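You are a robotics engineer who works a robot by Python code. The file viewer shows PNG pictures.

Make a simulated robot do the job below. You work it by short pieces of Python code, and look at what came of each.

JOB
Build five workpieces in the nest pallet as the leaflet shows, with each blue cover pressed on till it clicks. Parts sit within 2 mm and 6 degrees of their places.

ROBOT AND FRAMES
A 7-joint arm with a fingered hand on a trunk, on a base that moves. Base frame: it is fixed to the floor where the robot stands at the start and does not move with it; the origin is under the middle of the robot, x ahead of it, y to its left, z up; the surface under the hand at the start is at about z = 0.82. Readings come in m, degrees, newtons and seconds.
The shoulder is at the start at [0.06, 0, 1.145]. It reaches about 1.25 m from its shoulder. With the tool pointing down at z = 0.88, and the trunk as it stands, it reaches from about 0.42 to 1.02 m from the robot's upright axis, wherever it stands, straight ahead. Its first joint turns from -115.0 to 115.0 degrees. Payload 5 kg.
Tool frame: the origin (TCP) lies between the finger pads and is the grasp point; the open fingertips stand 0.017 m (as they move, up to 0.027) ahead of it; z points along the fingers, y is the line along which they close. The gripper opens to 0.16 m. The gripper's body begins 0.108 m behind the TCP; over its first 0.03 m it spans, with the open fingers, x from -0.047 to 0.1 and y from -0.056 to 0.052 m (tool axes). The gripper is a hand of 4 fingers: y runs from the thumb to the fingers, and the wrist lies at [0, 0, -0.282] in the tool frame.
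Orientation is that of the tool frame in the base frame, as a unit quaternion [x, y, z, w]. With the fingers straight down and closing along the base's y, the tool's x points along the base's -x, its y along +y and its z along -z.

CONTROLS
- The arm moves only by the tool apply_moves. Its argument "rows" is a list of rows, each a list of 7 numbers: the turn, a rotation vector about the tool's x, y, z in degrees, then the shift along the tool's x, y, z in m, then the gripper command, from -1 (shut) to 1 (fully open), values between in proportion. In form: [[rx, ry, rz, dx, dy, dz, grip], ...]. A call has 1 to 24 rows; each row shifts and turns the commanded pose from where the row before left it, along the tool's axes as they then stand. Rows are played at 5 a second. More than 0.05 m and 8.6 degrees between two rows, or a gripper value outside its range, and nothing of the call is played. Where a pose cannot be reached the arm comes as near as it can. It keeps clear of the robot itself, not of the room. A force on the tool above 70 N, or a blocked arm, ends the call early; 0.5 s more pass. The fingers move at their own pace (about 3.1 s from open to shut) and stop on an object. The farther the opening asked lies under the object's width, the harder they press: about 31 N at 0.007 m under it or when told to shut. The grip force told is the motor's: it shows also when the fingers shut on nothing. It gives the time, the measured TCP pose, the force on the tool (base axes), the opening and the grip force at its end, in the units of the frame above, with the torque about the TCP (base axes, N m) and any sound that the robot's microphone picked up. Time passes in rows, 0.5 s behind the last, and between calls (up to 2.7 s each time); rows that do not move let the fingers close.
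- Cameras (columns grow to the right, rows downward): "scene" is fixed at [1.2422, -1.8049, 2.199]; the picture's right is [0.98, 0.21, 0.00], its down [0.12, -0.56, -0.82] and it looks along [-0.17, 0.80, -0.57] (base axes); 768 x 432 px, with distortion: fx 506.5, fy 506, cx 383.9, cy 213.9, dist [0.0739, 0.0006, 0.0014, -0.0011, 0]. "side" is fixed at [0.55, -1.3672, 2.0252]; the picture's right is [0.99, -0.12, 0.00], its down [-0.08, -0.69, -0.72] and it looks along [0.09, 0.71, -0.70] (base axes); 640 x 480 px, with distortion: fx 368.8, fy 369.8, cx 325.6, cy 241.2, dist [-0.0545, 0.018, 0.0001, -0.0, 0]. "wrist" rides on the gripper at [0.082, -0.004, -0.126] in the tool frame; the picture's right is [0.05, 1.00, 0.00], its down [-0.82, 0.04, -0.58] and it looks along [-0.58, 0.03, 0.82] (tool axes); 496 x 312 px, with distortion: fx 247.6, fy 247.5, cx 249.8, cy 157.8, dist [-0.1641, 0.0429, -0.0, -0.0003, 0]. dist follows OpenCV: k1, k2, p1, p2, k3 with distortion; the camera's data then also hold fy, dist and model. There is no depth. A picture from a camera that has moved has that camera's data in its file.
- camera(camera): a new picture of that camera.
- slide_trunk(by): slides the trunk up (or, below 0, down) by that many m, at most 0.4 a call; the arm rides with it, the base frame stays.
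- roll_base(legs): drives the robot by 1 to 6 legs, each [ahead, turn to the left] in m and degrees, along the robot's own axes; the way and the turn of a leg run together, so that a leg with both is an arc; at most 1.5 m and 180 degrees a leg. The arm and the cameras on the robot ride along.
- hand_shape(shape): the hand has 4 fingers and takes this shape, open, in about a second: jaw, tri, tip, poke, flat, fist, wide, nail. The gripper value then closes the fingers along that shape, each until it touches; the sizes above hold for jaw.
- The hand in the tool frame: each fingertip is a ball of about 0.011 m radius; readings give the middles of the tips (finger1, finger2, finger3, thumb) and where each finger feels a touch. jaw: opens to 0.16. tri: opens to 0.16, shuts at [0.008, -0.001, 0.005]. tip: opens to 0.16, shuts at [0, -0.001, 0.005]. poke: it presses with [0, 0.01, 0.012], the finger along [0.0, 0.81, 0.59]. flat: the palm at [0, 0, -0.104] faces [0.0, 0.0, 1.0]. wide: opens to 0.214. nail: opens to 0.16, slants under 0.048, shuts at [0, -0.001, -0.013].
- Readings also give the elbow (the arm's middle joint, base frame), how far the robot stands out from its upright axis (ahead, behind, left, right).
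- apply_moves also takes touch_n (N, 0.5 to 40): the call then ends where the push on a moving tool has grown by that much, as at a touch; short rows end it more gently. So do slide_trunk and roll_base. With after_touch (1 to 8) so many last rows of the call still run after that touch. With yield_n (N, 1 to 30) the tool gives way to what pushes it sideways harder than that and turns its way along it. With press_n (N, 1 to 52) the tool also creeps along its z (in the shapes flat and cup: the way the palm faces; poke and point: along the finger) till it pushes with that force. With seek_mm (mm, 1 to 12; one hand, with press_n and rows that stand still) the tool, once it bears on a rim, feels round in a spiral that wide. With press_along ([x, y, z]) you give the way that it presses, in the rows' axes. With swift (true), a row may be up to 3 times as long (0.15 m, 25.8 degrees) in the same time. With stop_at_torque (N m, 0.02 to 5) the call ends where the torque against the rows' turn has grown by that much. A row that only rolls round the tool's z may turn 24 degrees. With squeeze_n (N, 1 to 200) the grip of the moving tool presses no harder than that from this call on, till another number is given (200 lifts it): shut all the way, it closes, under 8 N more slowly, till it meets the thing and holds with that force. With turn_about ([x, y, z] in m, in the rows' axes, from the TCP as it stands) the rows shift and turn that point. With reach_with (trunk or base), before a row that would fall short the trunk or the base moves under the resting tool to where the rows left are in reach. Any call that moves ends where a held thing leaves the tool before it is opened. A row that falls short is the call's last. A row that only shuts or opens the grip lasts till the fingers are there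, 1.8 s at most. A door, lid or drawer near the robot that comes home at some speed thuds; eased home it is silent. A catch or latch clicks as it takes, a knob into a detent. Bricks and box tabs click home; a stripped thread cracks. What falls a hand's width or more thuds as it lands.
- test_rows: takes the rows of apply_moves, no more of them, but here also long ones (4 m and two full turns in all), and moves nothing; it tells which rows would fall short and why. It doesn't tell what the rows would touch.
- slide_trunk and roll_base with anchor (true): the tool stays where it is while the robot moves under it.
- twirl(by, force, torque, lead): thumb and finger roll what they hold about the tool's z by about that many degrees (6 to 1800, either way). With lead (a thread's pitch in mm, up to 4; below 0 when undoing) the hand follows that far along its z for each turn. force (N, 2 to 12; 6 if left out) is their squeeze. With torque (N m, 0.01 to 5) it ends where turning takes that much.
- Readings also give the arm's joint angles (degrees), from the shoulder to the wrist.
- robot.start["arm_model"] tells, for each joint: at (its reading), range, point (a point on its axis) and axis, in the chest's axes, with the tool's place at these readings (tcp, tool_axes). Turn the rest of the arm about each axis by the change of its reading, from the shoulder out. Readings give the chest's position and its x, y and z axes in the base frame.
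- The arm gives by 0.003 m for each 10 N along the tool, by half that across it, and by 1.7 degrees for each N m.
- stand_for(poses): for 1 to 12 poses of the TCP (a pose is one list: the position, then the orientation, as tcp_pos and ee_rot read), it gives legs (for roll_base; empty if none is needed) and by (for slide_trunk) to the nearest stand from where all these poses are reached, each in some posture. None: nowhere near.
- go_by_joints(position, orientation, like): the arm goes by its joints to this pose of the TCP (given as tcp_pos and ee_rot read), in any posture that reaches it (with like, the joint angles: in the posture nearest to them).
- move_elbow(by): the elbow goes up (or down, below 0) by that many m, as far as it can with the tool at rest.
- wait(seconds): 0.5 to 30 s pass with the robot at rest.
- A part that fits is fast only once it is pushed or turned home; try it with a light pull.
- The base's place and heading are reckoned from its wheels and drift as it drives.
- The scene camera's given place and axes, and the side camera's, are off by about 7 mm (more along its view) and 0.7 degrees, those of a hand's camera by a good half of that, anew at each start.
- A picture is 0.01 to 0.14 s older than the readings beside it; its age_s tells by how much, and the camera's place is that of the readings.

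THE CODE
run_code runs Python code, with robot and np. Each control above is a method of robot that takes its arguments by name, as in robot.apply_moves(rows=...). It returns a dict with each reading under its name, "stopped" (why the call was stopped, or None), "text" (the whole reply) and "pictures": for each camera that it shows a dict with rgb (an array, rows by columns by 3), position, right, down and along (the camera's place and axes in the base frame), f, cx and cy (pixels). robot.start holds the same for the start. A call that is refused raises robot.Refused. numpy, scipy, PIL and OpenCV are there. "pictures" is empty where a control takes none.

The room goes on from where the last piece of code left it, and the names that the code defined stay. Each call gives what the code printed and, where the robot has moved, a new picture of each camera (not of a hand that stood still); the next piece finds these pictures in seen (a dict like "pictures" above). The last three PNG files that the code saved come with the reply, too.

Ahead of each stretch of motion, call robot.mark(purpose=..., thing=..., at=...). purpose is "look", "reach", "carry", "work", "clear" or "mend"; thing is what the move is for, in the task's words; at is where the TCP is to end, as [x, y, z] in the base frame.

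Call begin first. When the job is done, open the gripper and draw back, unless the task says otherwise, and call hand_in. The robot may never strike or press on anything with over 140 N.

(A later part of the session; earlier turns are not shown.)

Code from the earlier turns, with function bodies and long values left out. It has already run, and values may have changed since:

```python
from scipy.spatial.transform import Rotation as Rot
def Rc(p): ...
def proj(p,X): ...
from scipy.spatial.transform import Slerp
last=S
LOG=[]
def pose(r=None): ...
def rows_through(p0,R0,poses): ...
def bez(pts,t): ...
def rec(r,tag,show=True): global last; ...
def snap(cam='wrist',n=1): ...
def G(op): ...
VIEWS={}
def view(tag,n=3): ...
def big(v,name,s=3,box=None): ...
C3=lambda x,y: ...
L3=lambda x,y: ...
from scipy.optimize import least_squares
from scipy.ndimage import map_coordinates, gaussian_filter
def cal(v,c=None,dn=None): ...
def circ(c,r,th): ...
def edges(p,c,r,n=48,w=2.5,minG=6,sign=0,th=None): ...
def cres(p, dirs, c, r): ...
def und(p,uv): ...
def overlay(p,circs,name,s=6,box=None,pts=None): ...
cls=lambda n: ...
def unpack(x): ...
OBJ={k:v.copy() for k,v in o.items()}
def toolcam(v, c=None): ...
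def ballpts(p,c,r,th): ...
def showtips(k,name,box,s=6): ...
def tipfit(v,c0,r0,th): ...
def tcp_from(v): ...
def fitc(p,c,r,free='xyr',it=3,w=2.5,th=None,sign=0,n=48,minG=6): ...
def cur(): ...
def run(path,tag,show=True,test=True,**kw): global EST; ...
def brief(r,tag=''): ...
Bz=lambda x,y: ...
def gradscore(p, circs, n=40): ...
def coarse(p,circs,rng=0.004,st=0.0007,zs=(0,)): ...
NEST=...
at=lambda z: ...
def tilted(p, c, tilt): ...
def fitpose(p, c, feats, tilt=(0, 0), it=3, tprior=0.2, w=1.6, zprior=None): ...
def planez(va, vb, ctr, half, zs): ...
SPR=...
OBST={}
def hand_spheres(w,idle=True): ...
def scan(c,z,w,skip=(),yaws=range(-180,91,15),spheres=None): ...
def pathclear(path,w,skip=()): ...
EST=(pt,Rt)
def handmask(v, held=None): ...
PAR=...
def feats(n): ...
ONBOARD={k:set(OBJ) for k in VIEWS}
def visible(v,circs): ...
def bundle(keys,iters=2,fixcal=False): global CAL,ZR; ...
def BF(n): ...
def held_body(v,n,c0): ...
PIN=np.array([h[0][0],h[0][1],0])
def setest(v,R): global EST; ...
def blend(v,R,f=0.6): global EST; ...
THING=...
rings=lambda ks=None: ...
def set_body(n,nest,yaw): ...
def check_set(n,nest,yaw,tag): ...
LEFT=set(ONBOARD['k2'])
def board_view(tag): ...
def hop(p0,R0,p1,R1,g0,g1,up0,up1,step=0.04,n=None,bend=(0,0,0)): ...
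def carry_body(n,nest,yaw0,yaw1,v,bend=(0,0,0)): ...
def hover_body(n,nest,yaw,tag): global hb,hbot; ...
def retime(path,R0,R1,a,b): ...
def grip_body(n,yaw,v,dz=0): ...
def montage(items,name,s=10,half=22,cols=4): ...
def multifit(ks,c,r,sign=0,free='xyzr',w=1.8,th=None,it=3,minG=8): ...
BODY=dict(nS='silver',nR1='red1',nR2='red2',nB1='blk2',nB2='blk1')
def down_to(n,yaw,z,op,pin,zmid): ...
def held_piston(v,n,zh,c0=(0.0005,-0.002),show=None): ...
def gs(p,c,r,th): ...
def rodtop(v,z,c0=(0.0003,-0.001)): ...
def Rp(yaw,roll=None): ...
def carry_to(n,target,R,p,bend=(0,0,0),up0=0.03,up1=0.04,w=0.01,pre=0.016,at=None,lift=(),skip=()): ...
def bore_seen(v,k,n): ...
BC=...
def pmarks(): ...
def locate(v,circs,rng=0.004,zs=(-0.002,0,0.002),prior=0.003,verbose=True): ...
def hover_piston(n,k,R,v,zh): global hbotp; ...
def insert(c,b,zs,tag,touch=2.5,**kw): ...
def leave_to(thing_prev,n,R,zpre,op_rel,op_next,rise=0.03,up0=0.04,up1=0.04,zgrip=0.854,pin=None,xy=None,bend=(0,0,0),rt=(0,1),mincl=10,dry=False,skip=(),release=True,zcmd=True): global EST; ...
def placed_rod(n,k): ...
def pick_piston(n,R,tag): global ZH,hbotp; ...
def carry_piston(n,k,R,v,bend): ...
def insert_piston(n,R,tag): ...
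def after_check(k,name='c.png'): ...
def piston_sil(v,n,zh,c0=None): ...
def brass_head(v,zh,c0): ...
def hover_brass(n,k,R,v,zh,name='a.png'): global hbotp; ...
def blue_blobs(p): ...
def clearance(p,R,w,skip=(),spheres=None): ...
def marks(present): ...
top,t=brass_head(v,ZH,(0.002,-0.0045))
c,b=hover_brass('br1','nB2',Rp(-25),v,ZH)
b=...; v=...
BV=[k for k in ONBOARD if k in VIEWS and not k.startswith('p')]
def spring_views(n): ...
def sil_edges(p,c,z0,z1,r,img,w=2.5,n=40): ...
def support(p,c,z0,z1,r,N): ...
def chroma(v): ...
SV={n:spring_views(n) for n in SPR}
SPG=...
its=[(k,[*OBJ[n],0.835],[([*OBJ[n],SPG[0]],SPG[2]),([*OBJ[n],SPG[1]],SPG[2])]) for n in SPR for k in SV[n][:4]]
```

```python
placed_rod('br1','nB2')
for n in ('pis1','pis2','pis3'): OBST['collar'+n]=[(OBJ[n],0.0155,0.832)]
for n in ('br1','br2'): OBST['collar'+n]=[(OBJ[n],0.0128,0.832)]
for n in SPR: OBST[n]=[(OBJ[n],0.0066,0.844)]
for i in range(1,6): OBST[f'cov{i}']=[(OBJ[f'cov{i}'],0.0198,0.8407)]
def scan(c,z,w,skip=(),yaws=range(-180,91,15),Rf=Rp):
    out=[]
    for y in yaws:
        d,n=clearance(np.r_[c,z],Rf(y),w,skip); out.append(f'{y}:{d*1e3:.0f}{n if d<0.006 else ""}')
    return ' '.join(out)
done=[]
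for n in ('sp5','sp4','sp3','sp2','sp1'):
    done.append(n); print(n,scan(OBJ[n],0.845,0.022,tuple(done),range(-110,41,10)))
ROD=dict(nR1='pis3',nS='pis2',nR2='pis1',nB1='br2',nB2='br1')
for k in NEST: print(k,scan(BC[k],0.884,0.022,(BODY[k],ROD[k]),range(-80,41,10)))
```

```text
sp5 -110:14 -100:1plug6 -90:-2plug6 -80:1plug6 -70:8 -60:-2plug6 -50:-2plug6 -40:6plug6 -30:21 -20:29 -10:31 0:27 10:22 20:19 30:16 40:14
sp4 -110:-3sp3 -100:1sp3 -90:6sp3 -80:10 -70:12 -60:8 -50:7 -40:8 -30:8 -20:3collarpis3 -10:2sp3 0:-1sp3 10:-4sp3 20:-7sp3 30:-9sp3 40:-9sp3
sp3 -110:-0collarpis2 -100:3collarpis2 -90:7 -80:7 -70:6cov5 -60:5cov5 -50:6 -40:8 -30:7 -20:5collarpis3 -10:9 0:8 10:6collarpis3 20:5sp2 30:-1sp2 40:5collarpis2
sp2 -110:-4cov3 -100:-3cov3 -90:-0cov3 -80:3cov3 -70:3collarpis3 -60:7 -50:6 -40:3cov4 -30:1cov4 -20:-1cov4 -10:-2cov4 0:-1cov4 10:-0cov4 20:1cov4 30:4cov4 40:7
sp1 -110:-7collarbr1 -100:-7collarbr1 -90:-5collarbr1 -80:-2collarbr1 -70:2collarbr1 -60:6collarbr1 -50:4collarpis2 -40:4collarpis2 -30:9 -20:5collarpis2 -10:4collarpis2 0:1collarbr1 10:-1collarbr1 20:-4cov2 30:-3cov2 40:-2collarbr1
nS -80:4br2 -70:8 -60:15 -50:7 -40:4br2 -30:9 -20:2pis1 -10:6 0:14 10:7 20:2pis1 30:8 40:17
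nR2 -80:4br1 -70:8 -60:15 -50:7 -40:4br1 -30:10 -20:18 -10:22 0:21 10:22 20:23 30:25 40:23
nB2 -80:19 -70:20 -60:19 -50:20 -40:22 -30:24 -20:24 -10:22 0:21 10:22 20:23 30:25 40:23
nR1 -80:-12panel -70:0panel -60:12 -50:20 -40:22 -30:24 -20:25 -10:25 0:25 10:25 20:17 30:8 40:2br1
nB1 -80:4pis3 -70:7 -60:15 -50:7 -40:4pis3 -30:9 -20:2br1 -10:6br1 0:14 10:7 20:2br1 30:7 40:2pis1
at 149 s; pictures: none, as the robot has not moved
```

```python
def leave_to(thing_prev,n,R,zpre,op_rel,op_next,rise=0.03,up0=0.04,up1=0.04,zgrip=0.854,pin=None,xy=None,bend=(0,0,0),rt=(0,1),mincl=8,dry=False,skip=(),release=True,zcmd=True,pre=0.018,mark=None):
    global EST
    pt=EST[0].copy()
    if zcmd and not last['stopped'] and 'goal' in last: pt[2]=min(pt[2],last['goal'][0][2])
    R0=EST[1]; pin=PIN if pin is None else pin
    p=np.r_[OBJ[n] if xy is None else xy,zpre]-R.apply(pin); g=G(op_rel); up=pt+[0,0,rise]; e=p+[0,0,pre]
    path1=([(pt,R0,g)] if release else [])+[(pt+[0,0,min(0.012,rise/2)],R0,g),(up,R0,g)]
    path2=hop(up,R0,e,R,g,G(op_next),up0,up1,bend=bend)
    nn=max(len(path2),int(np.ceil(np.degrees((R0.inv()*R).magnitude())/8.2/(rt[1]-rt[0]))))
    path2=retime(hop(up,R0,e,R,g,G(op_next),up0,up1,bend=bend,n=nn),R0,R,*rt)+[(p+[0,0,pre*0.25],R,G(op_next)),(p,R,G(op_next))]
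    cl=pathclear(path2,op_next,(*NEST,n,*skip)); print(len(path2),cl); assert min(map(float,cl))>mincl
    rows=rows_through(pt,R0,path1+path2); t=robot.test_rows(rows=rows[:24])
    if 'every row is in reach' not in t['text']: print(t['text']); raise RuntimeError
    if dry: return
    EST=(pt,R0)
    robot.mark(purpose='clear',thing=thing_prev,at=list(map(float,up)))
    run(path1,'release',test=False,show=False)
    if 'sound' in last['text'] or last['stopped']: brief(last)
    view(f'after{len(LOG)}',2)
    robot.mark(purpose='reach',thing=THING[n],at=[*map(float,p[:2]),zgrip])
    return run(path2,'above '+n,test=False)
def marks(present):
    L=[([*OBJ[n],PAR[z]],PAR[r],s) for n in present if n in OBJ for z,r,s,w in feats(n) if n[:2] not in('pi','br')]
    L+=[([*OBJ[n],0.8319],rr,0) for n in ('pis1','pis2','pis3') for rr in (0.0153,0.0116)]
    L+=[([*OBJ[n],0.8319],rr,0) for n in ('br1','br2') for rr in (0.0153-0.00275,0.0116-0.00275)]
    return L
ZS0,ZS1,RS=0.8281,0.8435,0.0064
def spring_seen(v,n,name='a.png'):
    p=cal(v); c=OBJ[n].copy()
    for it in range(3):
        N,H=sil_edges(p,c,0.8302,0.8431,RS,chroma(v),w=3.5 if it==0 else 2.5); ok=~np.isnan(H)
        s=least_squares(lambda x:support(p,x,0.8302,0.8431,RS,N[ok])-H[ok],c,x_scale=1e-3,loss='cauchy',f_scale=0.4); c=s.x
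    print('spring',c,'map',OBJ[n],'res',np.median(np.abs(s.fun)).round(2),ok.sum())
    overlay(p,[([*c,ZS0],RS),([*c,ZS1],RS)],name,8,(190,70,310,175)); return c
blend(v,Rp(-25)); PINS=np.array([0.0003,-0.0009,0.004])
r=leave_to('brass piston','sp5',Rp(-15),0.864,0.018,0.022,zgrip=0.845,pin=PINS,bend=(-0.04,0.03,0),up1=0.06)
after_check('nB2')
v=board_view('t1'); setest(v,Rp(-15)); cs=spring_seen(v,'sp5')
ft=last['fingertips']; print(tipfit(v,ft[3],0.0125,np.radians(np.linspace(-100,30,30))),tipfit(v,ft[1],0.0105,np.radians(np.linspace(150,265,30))))
```

```text
13 ['35', '42', '44', '54', '50', '61', '63', '78', '96', '76', '47', '40', '38']
after60 cam [0.6434 0.0686 1.0397] camT [ 0.082  -0.0022 -0.1261]
above sp5 | time: 154.4 ; tcp_pos: [0.4678, -0.2454, 0.8668] ; ee_rot: [0.135, 0.99, 0.033, 0.002] ; wrist_force: [-0.3, -0.8, 0.4] ; wrist_torque: [0.01, -0.07, -0.01] ; opening: 0.0213 ; grip_force: 0.1 ; fingertips: [[0.0302, 0.1249, -0.015], [0.0002, 0.0211, 0.0054], [-0.0301, 0.1244, -0.0151], [0.0007, -0.0243, 0.004]]
dn mm [ 1.1779 -1.6098  0.2215] med 0.206 inl 305 / 399 sd [0.0286 0.033  0.0645]
rod top nB2 (array([0.718 , 0.0444, 0.8845]), 0.0036, 0.1855903039807772, 23) [0.7188 0.0445]
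t1 cam [ 0.3869 -0.2343  0.9945] camT [ 0.0816 -0.0025 -0.1277]
dn mm [ 0.5903 -0.2007 -0.165 ] med 0.24 inl 215 / 283 sd [0.0307 0.0626 0.1034]
tcp [ 0.4692 -0.2441  0.8684] miss mm [-1.7414  2.971   0.3867] rot err [-0.0495  0.3414 -0.443 ]
spring [ 0.4708 -0.2466] map [ 0.4705 -0.2476] res 0.19 40
(array([ 0.0002, -0.0252,  0.004 ]), np.float64(0.012979651450918967), np.float64(0.23158725929006585)) (array([0.0003, 0.0211, 0.0054]), np.float64(0.010569721296098344), np.float64(0.1915510485873438))
at 154 s; pictures: scene, wrist, side, c.png, a.png
```

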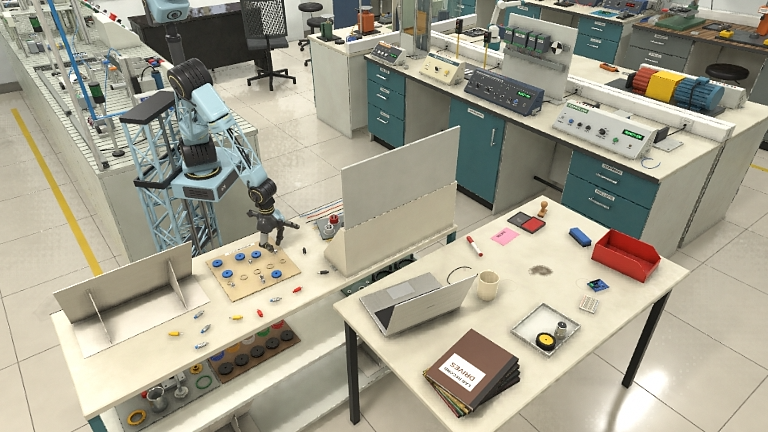

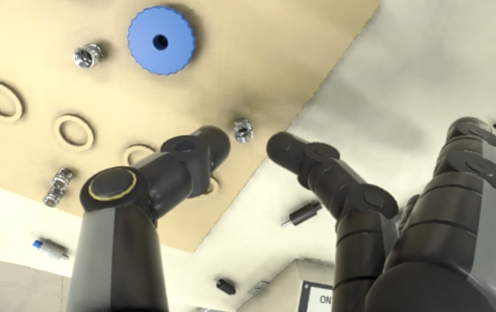

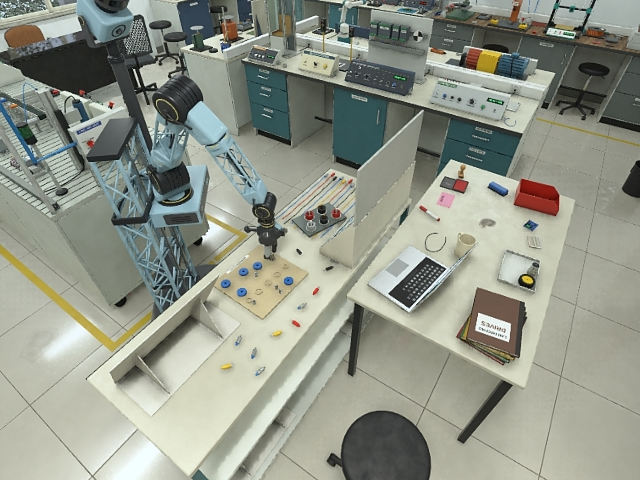

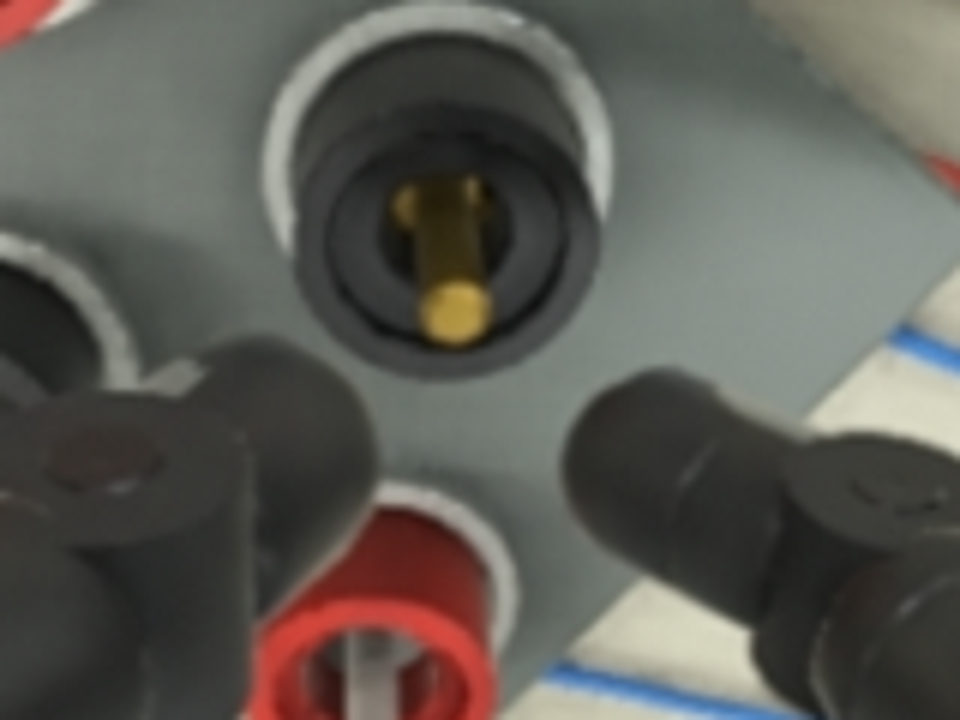

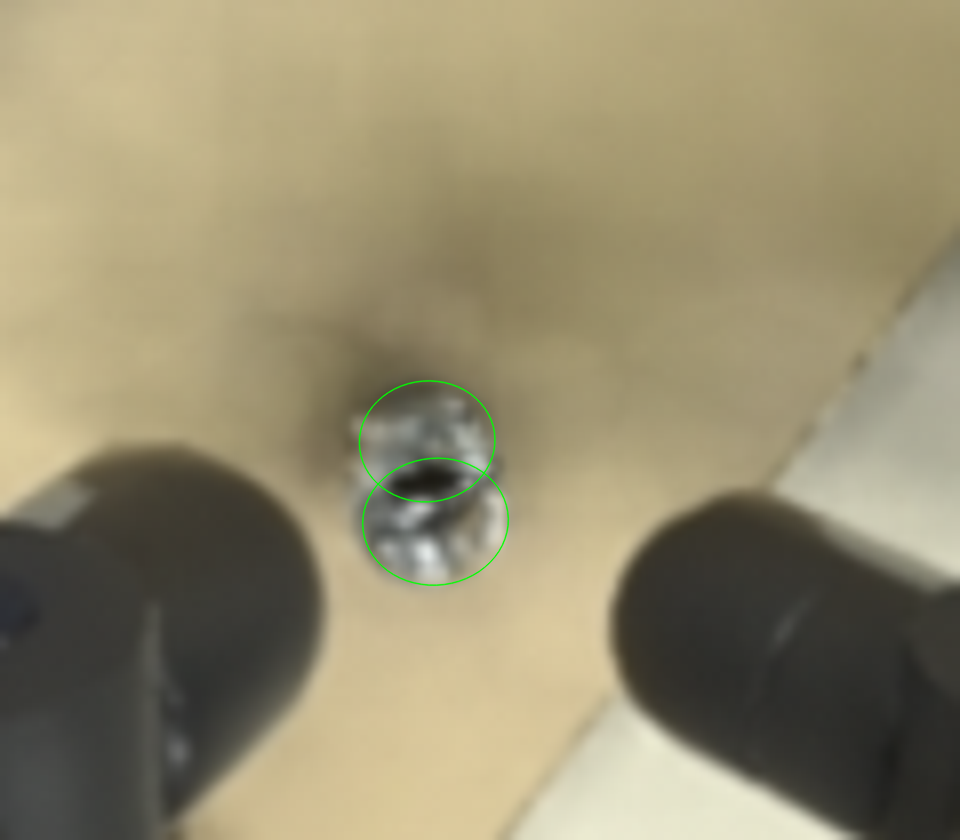

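```python
PINS=np.array([0.0003,-0.0009,0.005])
def spring_down(n,c,R,zs,touch=2.0):
    pt,R0=EST; at=lambda z:np.r_[c,z-0.005]-R.apply(PINS)
    sl=Slerp([0,1],Rot.concatenate([R0,R]))
    path=[(at(z),sl(min(1,(i+1)/2)),G(0.022)) for i,z in enumerate(zs)]
    return run(path,'down '+n,touch_n=touch)
RS1=Rp(-15,1.0)
r=spring_down('sp5',cs,RS1,(0.862,0.856,0.851,0.848,0.8465,0.8455,0.8445,0.8435))
v=board_view('t2'); pt,Rt=setest(v,RS1); cs=spring_seen(v,'sp5'); print('in tool',Rt.inv().apply(np.r_[cs,0.840]-pt))
```

```text
down sp5 | time: 156.2 ; tcp_pos: [0.4707, -0.2495, 0.8462] ; ee_rot: [0.131, 0.991, 0.007, -0.001] ; wrist_force: [-0.6, -0.9, 1.0] ; wrist_torque: [-0.04, 0.02, -0.03] ; opening: 0.0216 ; grip_force: 0.0 ; fingertips: [[0.0302, 0.1249, -0.015], [0.0002, 0.0211, 0.0054], [-0.0301, 0.1244, -0.0151], [0.0002, -0.0227, 0.0043]] ; touch: [-, -, -, [-0.0055, -0.026, 0.0193]] ; stopped in row 6: the force on the tool changed by as much as was asked; the commanded pose now lies on the row's line, as far along as the tool got
t2 cam [ 0.3894 -0.233   0.9749] camT [ 0.0833 -0.0034 -0.1284]
dn mm [ 1.2979  0.4228 -1.0584] med 0.234 inl 210 / 294 sd [0.0334 0.0473 0.0771]
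tcp [ 0.4709 -0.2479  0.8476] miss mm None rot err [-0.0761  0.2768  0.0806]
spring [ 0.4709 -0.2469] map [ 0.4705 -0.2476] res 0.13 38
in tool [0.0003 0.0009 0.0076]
at 156 s; pictures: scene, wrist, side, a.png
```

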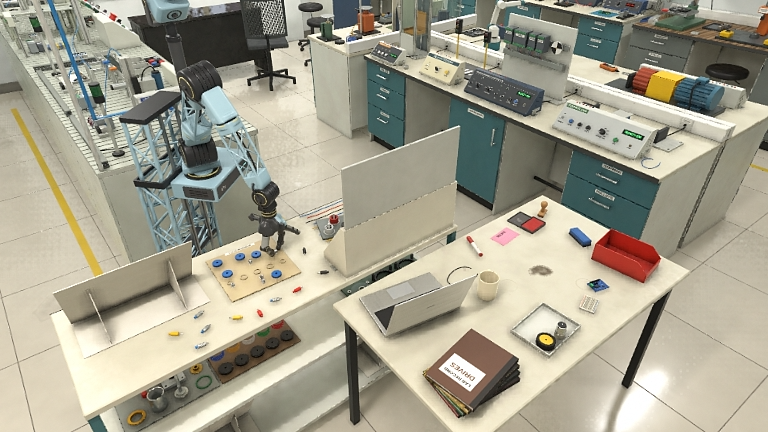

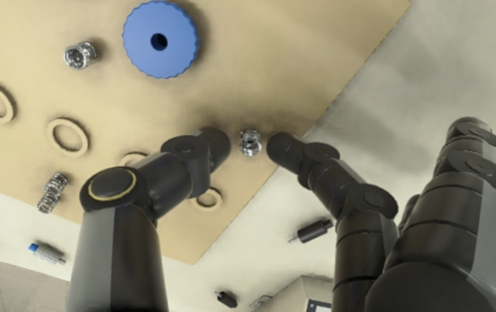

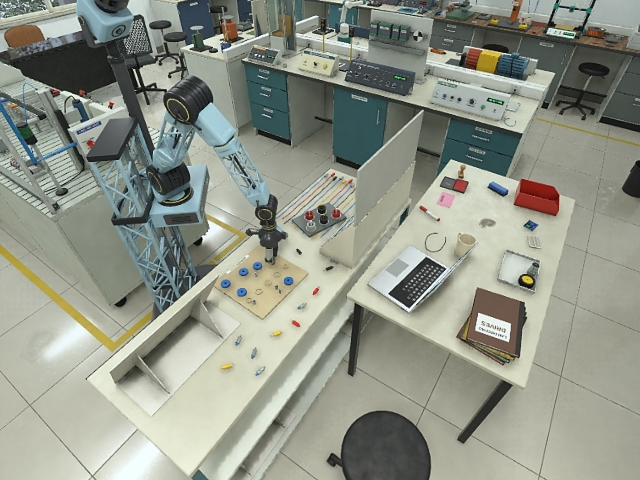

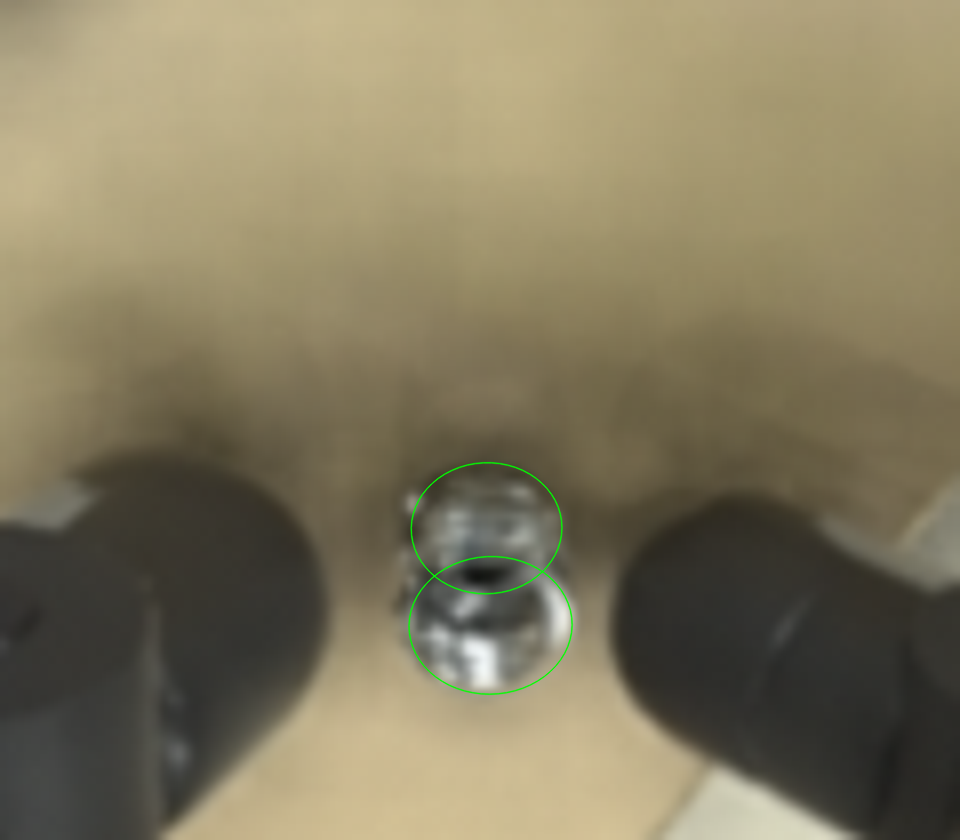

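```python
RS2=Rp(-15,-1.2); PINS=np.array([0.0003,-0.0012,0.005]); pt,R0=EST
at=lambda z:np.r_[cs,z-0.005]-RS2.apply(PINS)
path=[(at(0.8474),RS2,G(0.022)),(at(0.8468),RS2,G(0.022)),(at(0.8465),RS2,G(0.022))]
r=run(path,'centre on sp5')
v=board_view('t3'); pt,Rt=setest(v,RS2); cs=spring_seen(v,'sp5'); print('in tool',Rt.inv().apply(np.r_[cs,0.842]-pt))
```

```text
centre on sp5 | time: 157.2 ; tcp_pos: [0.4709, -0.2456, 0.8471] ; ee_rot: [0.131, 0.991, -0.011, -0.001] ; wrist_force: [0.3, 0.9, 1.2] ; wrist_torque: [-0.03, 0.0, 0.0] ; opening: 0.0227 ; grip_force: 0.1 ; fingertips: [[0.0302, 0.1249, -0.015], [0.0002, 0.0211, 0.0054], [-0.0301, 0.1244, -0.0151], [0.0002, -0.0241, 0.0044]] ; touch: [-, [0.0002, 0.0195, 0.0177], -, -]
t3 cam [ 0.3921 -0.2255  0.9731] camT [ 0.0812 -0.0038 -0.126 ]
dn mm [ 0.2283  0.6406 -0.188 ] med 0.251 inl 215 / 280 sd [0.0341 0.0595 0.0829]
tcp [ 0.4719 -0.2446  0.8468] miss mm [0.4058 1.0984 0.3617] rot err [ 0.1042 -0.0113 -0.0222]
spring [ 0.4706 -0.2468] map [ 0.4705 -0.2476] res 0.26 40
in tool [ 0.0006 -0.0024  0.0049]
at 157 s; pictures: scene, wrist, side, a.png
```

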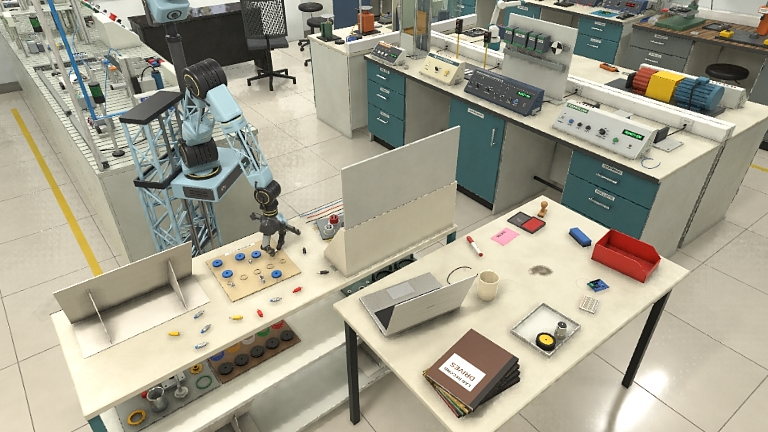

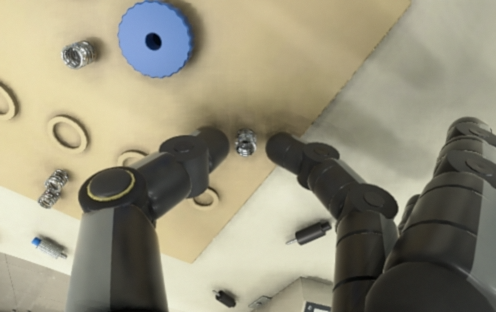

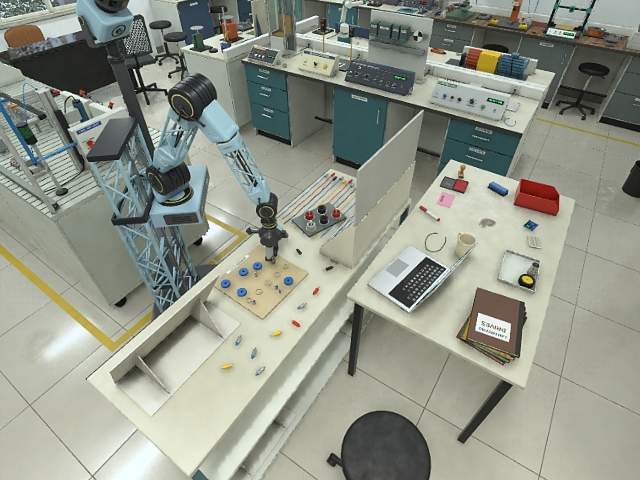

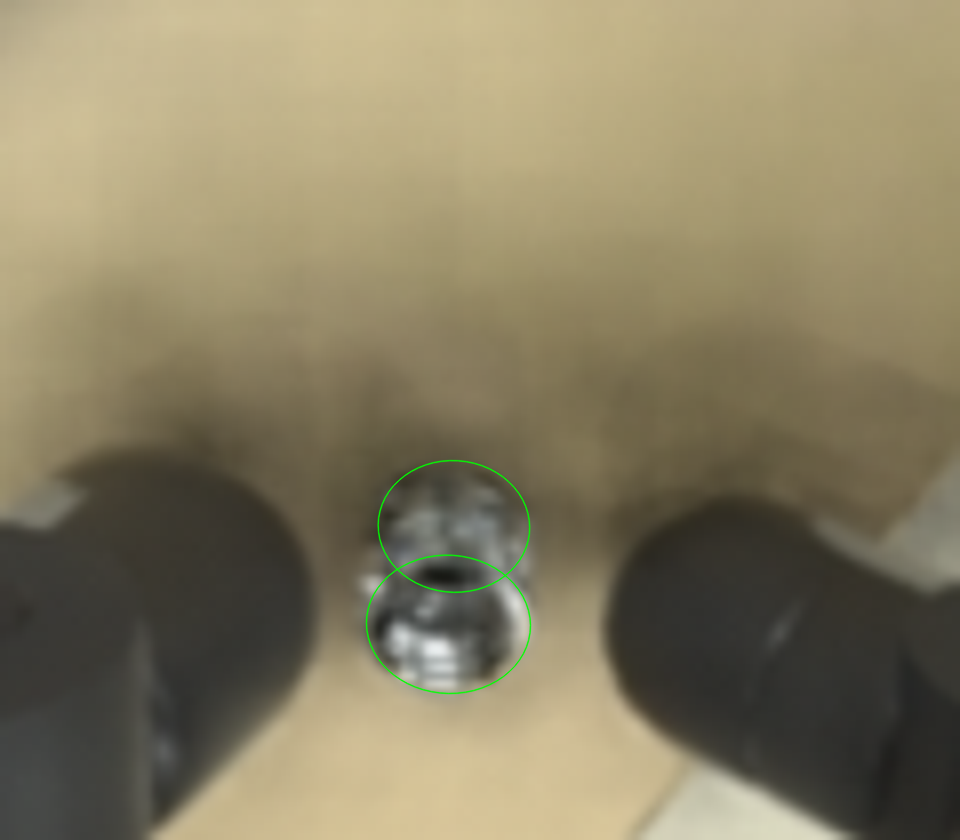

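```python
pt,R0=EST
r=run([(pt,R0,-1),(pt,R0,-1)],'grip sp5',squeeze_n=4)
v=board_view('t4'); pt,Rt=setest(v,RS2); cs=spring_seen(v,'sp5'); big(v,'b.png',14,(210,110,290,175))
```

```text
grip sp5 | time: 158.6 ; tcp_pos: [0.4709, -0.2456, 0.8475] ; ee_rot: [0.131, 0.991, -0.011, -0.001] ; wrist_force: [0.0, 0.8, 1.9] ; mean force: [0.07, 0.38, 1.6] ; wrist_torque: [-0.01, 0.0, -0.02] ; opening: 0.0083 ; grip_force: 3.7 ; fingertips: [[0.0295, 0.1157, -0.0059], [0.0001, 0.0158, 0.0064], [-0.0302, 0.1147, -0.0061], [0.0001, -0.0172, 0.004]] ; touch: [-, [-0.0002, 0.0078, 0.0074], -, [0.0005, -0.0103, 0.0084]]
t4 cam [ 0.3922 -0.2256  0.9735] camT [ 0.0811 -0.0039 -0.126 ]
dn mm [ 0.2081  0.8941 -0.0154] med 0.264 inl 188 / 252 sd [0.0326 0.0592 0.0935]
tcp [ 0.4719 -0.2444  0.8474] miss mm [0.0425 0.1346 0.552 ] rot err [ 0.1021  0.0041 -0.0324]
spring [ 0.4713 -0.246 ] map [ 0.4705 -0.2476] res 0.24 31
at 159 s; pictures: scene, wrist, side, a.png, b.png
```

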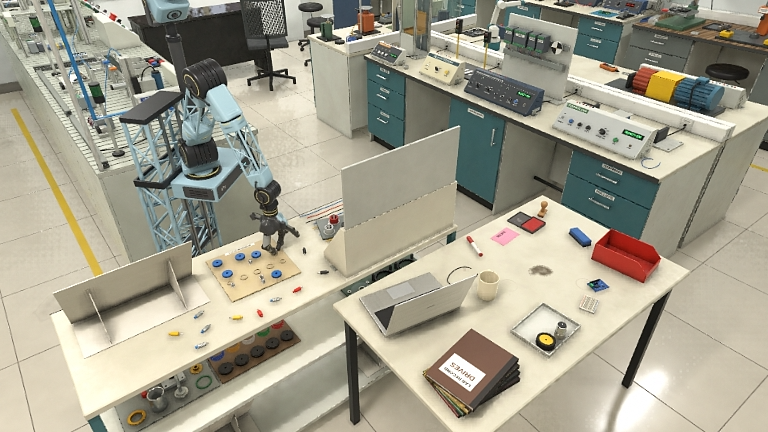

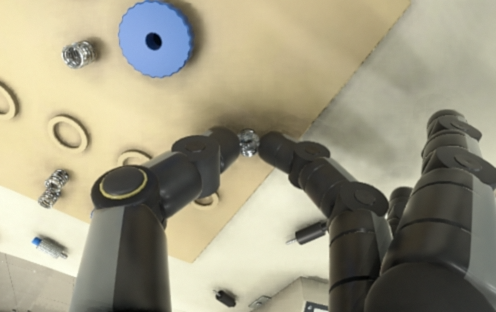

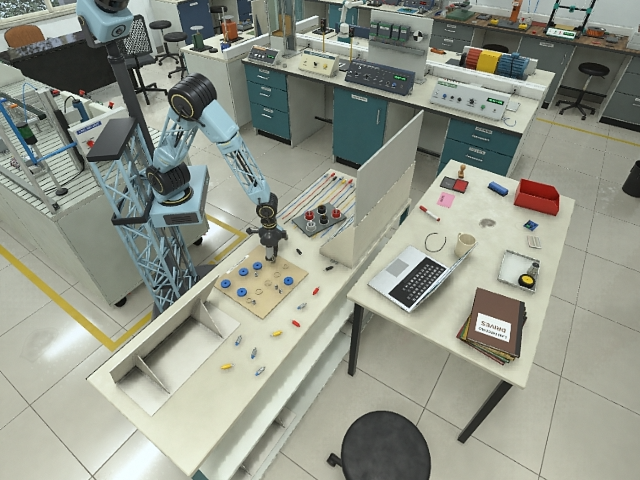

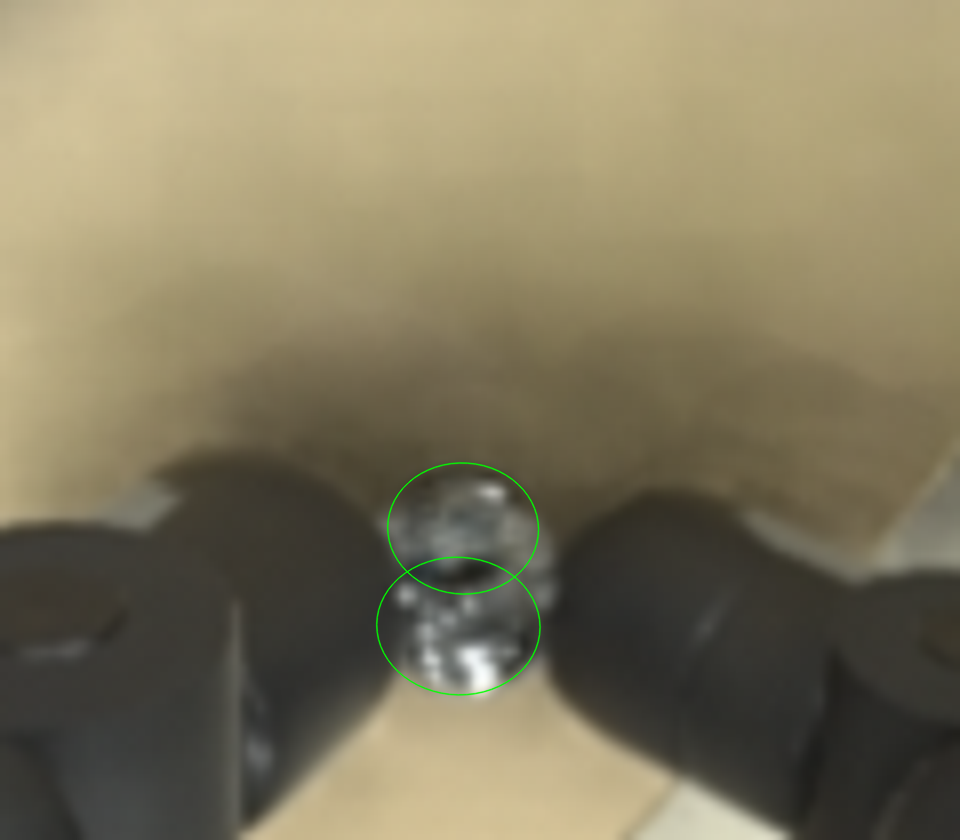

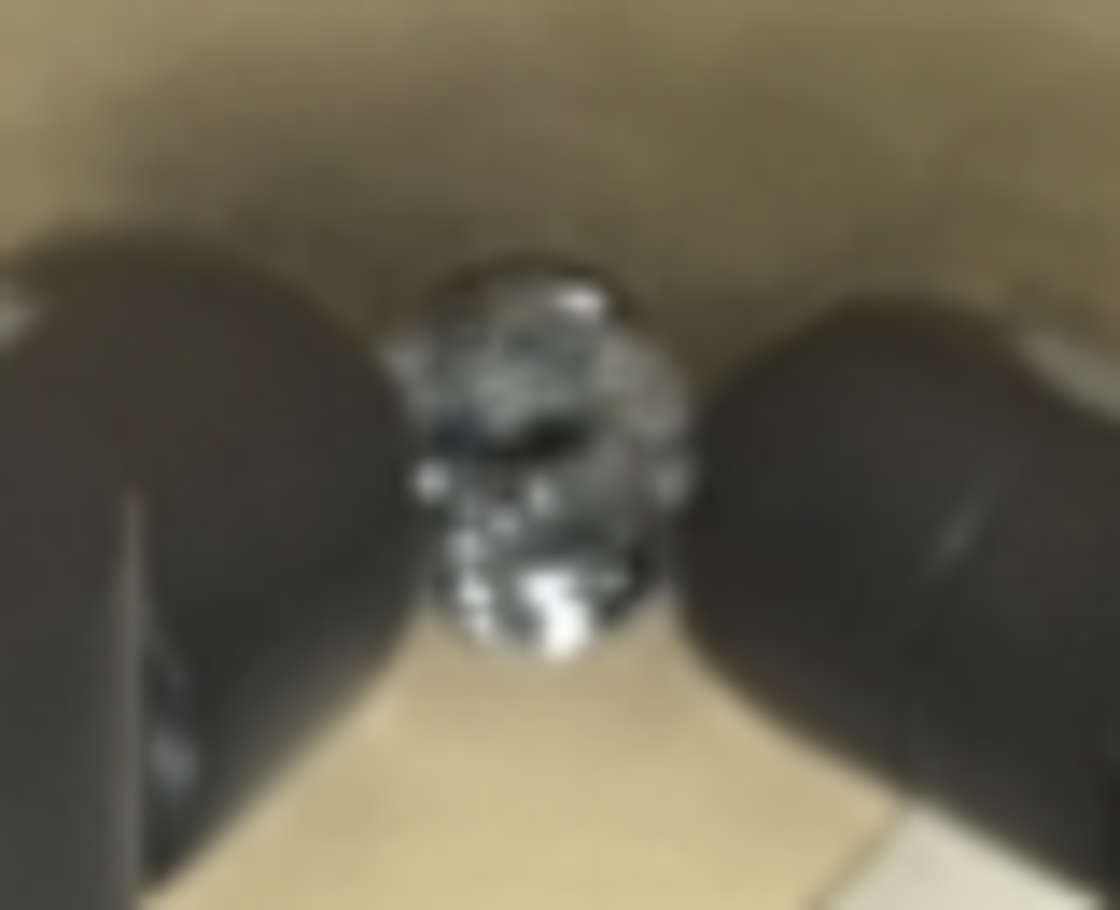

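```python
pt,R0=EST; pt=pt.copy(); pt[2]=0.8465; EST=(pt,R0)
robot.mark(purpose='carry',thing='spring',at=[0.785,0.005,0.886])
r=run([(pt+[0,0,d],R0,-1) for d in (0.004,0.012,0.022,0.035)],'lift sp5')
LEFT.discard('sp5'); v=board_view('t5'); pt,Rt=setest(v,RS2); big(v,'b.png',14,(210,110,290,175))
```

```text
lift sp5 | time: 159.9 ; tcp_pos: [0.4698, -0.2469, 0.8817] ; ee_rot: [0.132, 0.991, -0.011, -0.001] ; wrist_force: [-0.1, 0.3, -0.1] ; wrist_torque: [0.02, 0.0, -0.03] ; opening: 0.0084 ; grip_force: 3.9 ; fingertips: [[0.0301, 0.1073, -0.0011], [0.0001, 0.0158, 0.0064], [-0.0303, 0.1055, -0.0016], [0.0001, -0.0172, 0.004]] ; touch: [-, [-0.0003, 0.0065, 0.006], -, [-0.0004, -0.0066, 0.0061]]
t5 cam [ 0.3915 -0.2255  1.0078] camT [ 0.0811 -0.0026 -0.1261]
dn mm [ 1.181  -0.0173 -0.512 ] med 0.2 inl 343 / 390 sd [0.0332 0.0703 0.1001]
tcp [ 0.4723 -0.2455  0.8813] miss mm [ 0.306  -1.0698 -0.2476] rot err [ 0.0214 -0.0201 -0.0906]
at 160 s; pictures: scene, wrist, side, b.png
```

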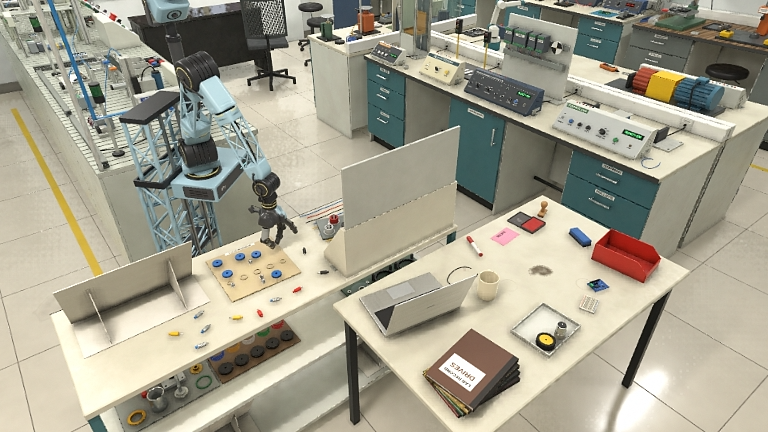

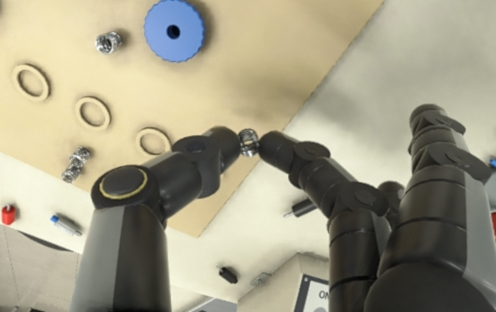

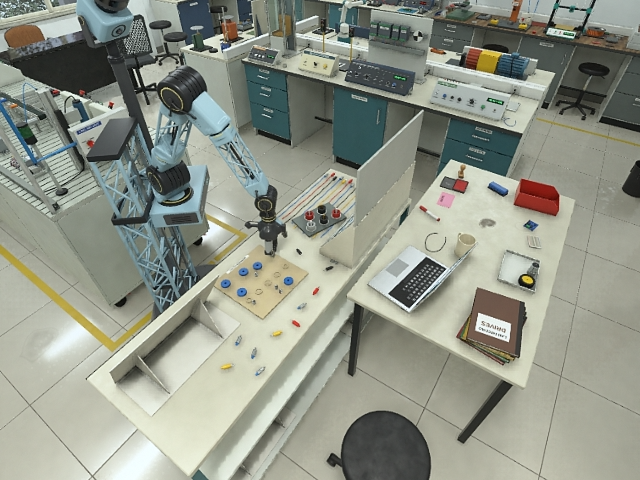

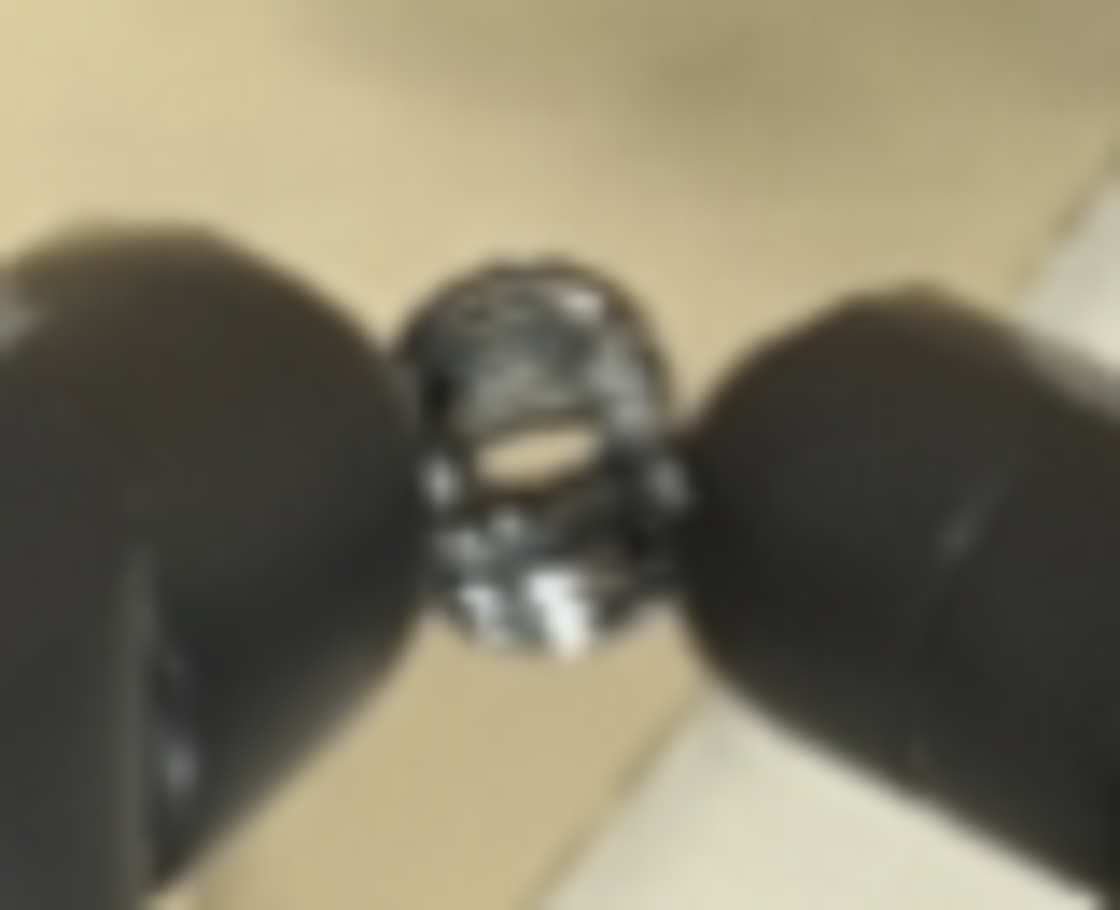

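```python
def held_spring(v,zb,c0=(0.0,-0.0015),c1=(0.0,0.0),name='b.png',H=0.0150,sign=0):
    t=toolcam(v)
    thb=np.radians(np.linspace(-70,70,25)); tht=np.radians(np.linspace(130,230,21))
    a=fitc(t,[*c0,zb-0.0005],0.0066,free='xy',w=2,th=thb,sign=sign,minG=5)
    b=fitc(t,[*c1,zb-H-0.0005],0.0066,free='xy',w=2,th=tht,sign=sign,minG=5)
    ax=a[0]-b[0]; ax/=np.linalg.norm(ax); print('bottom',a[:4],'top',b[:4],'lean deg',np.degrees(ax[:2]))
    overlay(t,[(a[0],0.0066),(b[0],0.0066),(a[0],0.005),(b[0],0.005)],name,14,(215,110,285,175),pts=np.r_[a[4],b[4]])
    return a[0]+ax*0.0005,b[0],ax
ZB=0.8474-0.8281
sb,st,ax=held_spring(VIEWS['t5'],ZB,sign=1)
```

```text
bottom (array([-0.0002, -0.0013,  0.0188]), 0.0066, 0.11557395302138601, 25) top (array([ 0.0008, -0.001 ,  0.0038]), 0.0066, 0.31588202191440307, 18) lean deg [-4.0559 -1.3234]
at 160 s; pictures: b.png
```

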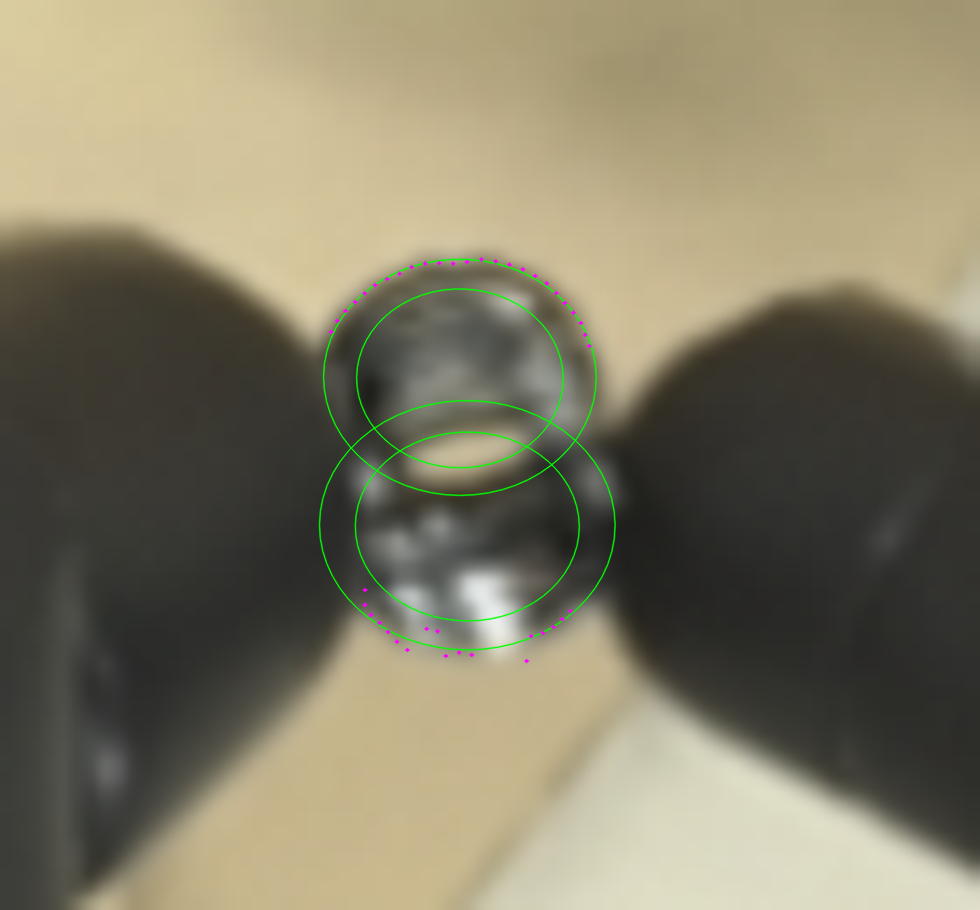

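```python
import inspect
print(PAR)
big(VIEWS['t5'],'a.png',6,(170,70,330,190))
```

```text
{'z_cov': 0.8405621277781117, 'r_cov': 0.019400560932182537, 'r_hole': 0.004168173365079982, 'z_body': 0.8582944259781867, 'r_body': 0.019871412173248358, 'z_rod': 0.8732640747992623, 'r_rod': 0.003969854255101843, 'z_ring': 0.8398138053275528, 'r_ring': 0.025006216742848503, 'z_step': 0.8535488518281888, 'r_boreS': 0.01084608565902858, 'r_boreB': 0.008145099461071358}
at 160 s; pictures: a.png
```

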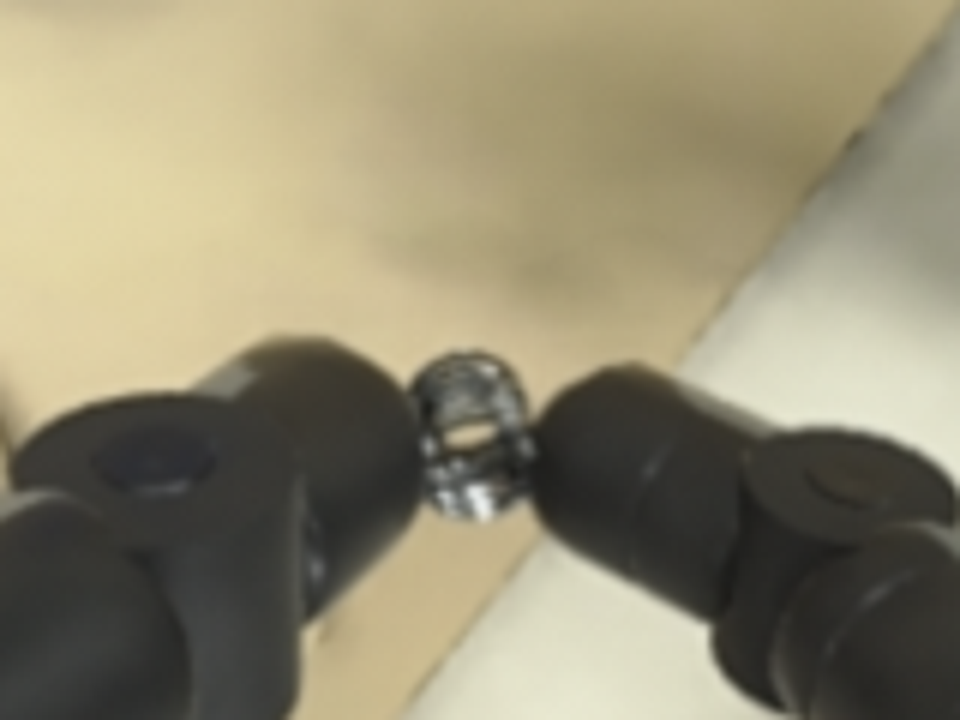

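```python
R=Rp(-10,-1.2); SB=np.array([0.0,-0.0013,0.0193])
p=np.r_[BC['nR1'],0.8845+0.0045]-R.apply(SB)
print(p, clearance(p,R,0.013,('sp5',)))
r=carry_to('sp5','nR1',R,p,bend=(-0.05,0.04,0),up0=0.06,up1=0.025,w=0.013,pre=0.014,at=[*p[:2],0.885])
v=view('h5'); v['held']=[([0,-0.0013,0.0193],0.0068),([0,-0.001,0.004],0.0068)]
locate(v,visible(v,pmarks())); setest(v,R)
sb,st,ax=held_spring(v,0.0193,c0=(0,-0.0013),c1=(0,-0.001))
big(v,'a.png',6,(170,50,330,190))
```

```text
[0.7857 0.0062 0.9083] (np.float64(0.010658478642101902), 'pis3')
13 ['0.910', '0.923', '0.930', '0.935', '0.938', '0.940', '0.940', '0.940', '0.939', '0.935', '0.922', '0.912', '0.908'] ['74', '83', '63', '45', '46', '41', '40', '39', '38', '40', '23', '14', '11']
carry sp5 | time: 162.9 ; tcp_pos: [0.786, 0.0028, 0.9086] ; ee_rot: [0.091, 0.996, -0.009, -0.001] ; wrist_force: [0.1, 0.1, -0.1] ; wrist_torque: [0.01, 0.0, 0.03] ; opening: 0.0084 ; grip_force: 3.9 ; fingertips: [[0.0301, 0.1073, -0.0011], [0.0001, 0.0158, 0.0064], [-0.0303, 0.1055, -0.0016], [0.0001, -0.0172, 0.004]] ; touch: [-, [0.0, 0.0063, 0.0062], -, [0.0003, -0.0064, 0.005]]
h5 cam [0.7082 0.017  1.0346] camT [ 0.0791 -0.0024 -0.1259]
dn mm [-1.0801 -0.4412  0.3535] med 0.218 inl 149 / 207 sd [0.0377 0.0288 0.1191]
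tcp [0.7879 0.0034 0.9088] miss mm [ 2.2437 -2.8138  0.5498] rot err [ 0.0078  0.0547 -0.2211]
bottom (array([-0.0003, -0.0014,  0.0188]), 0.0066, 0.5666780601919507, 23) top (array([ 0.0004, -0.0009,  0.0038]), 0.0066, 0.09272141804689338, 15) lean deg [-2.6693 -2.1818]
at 163 s; pictures: scene, wrist, side, b.png, a.png
```

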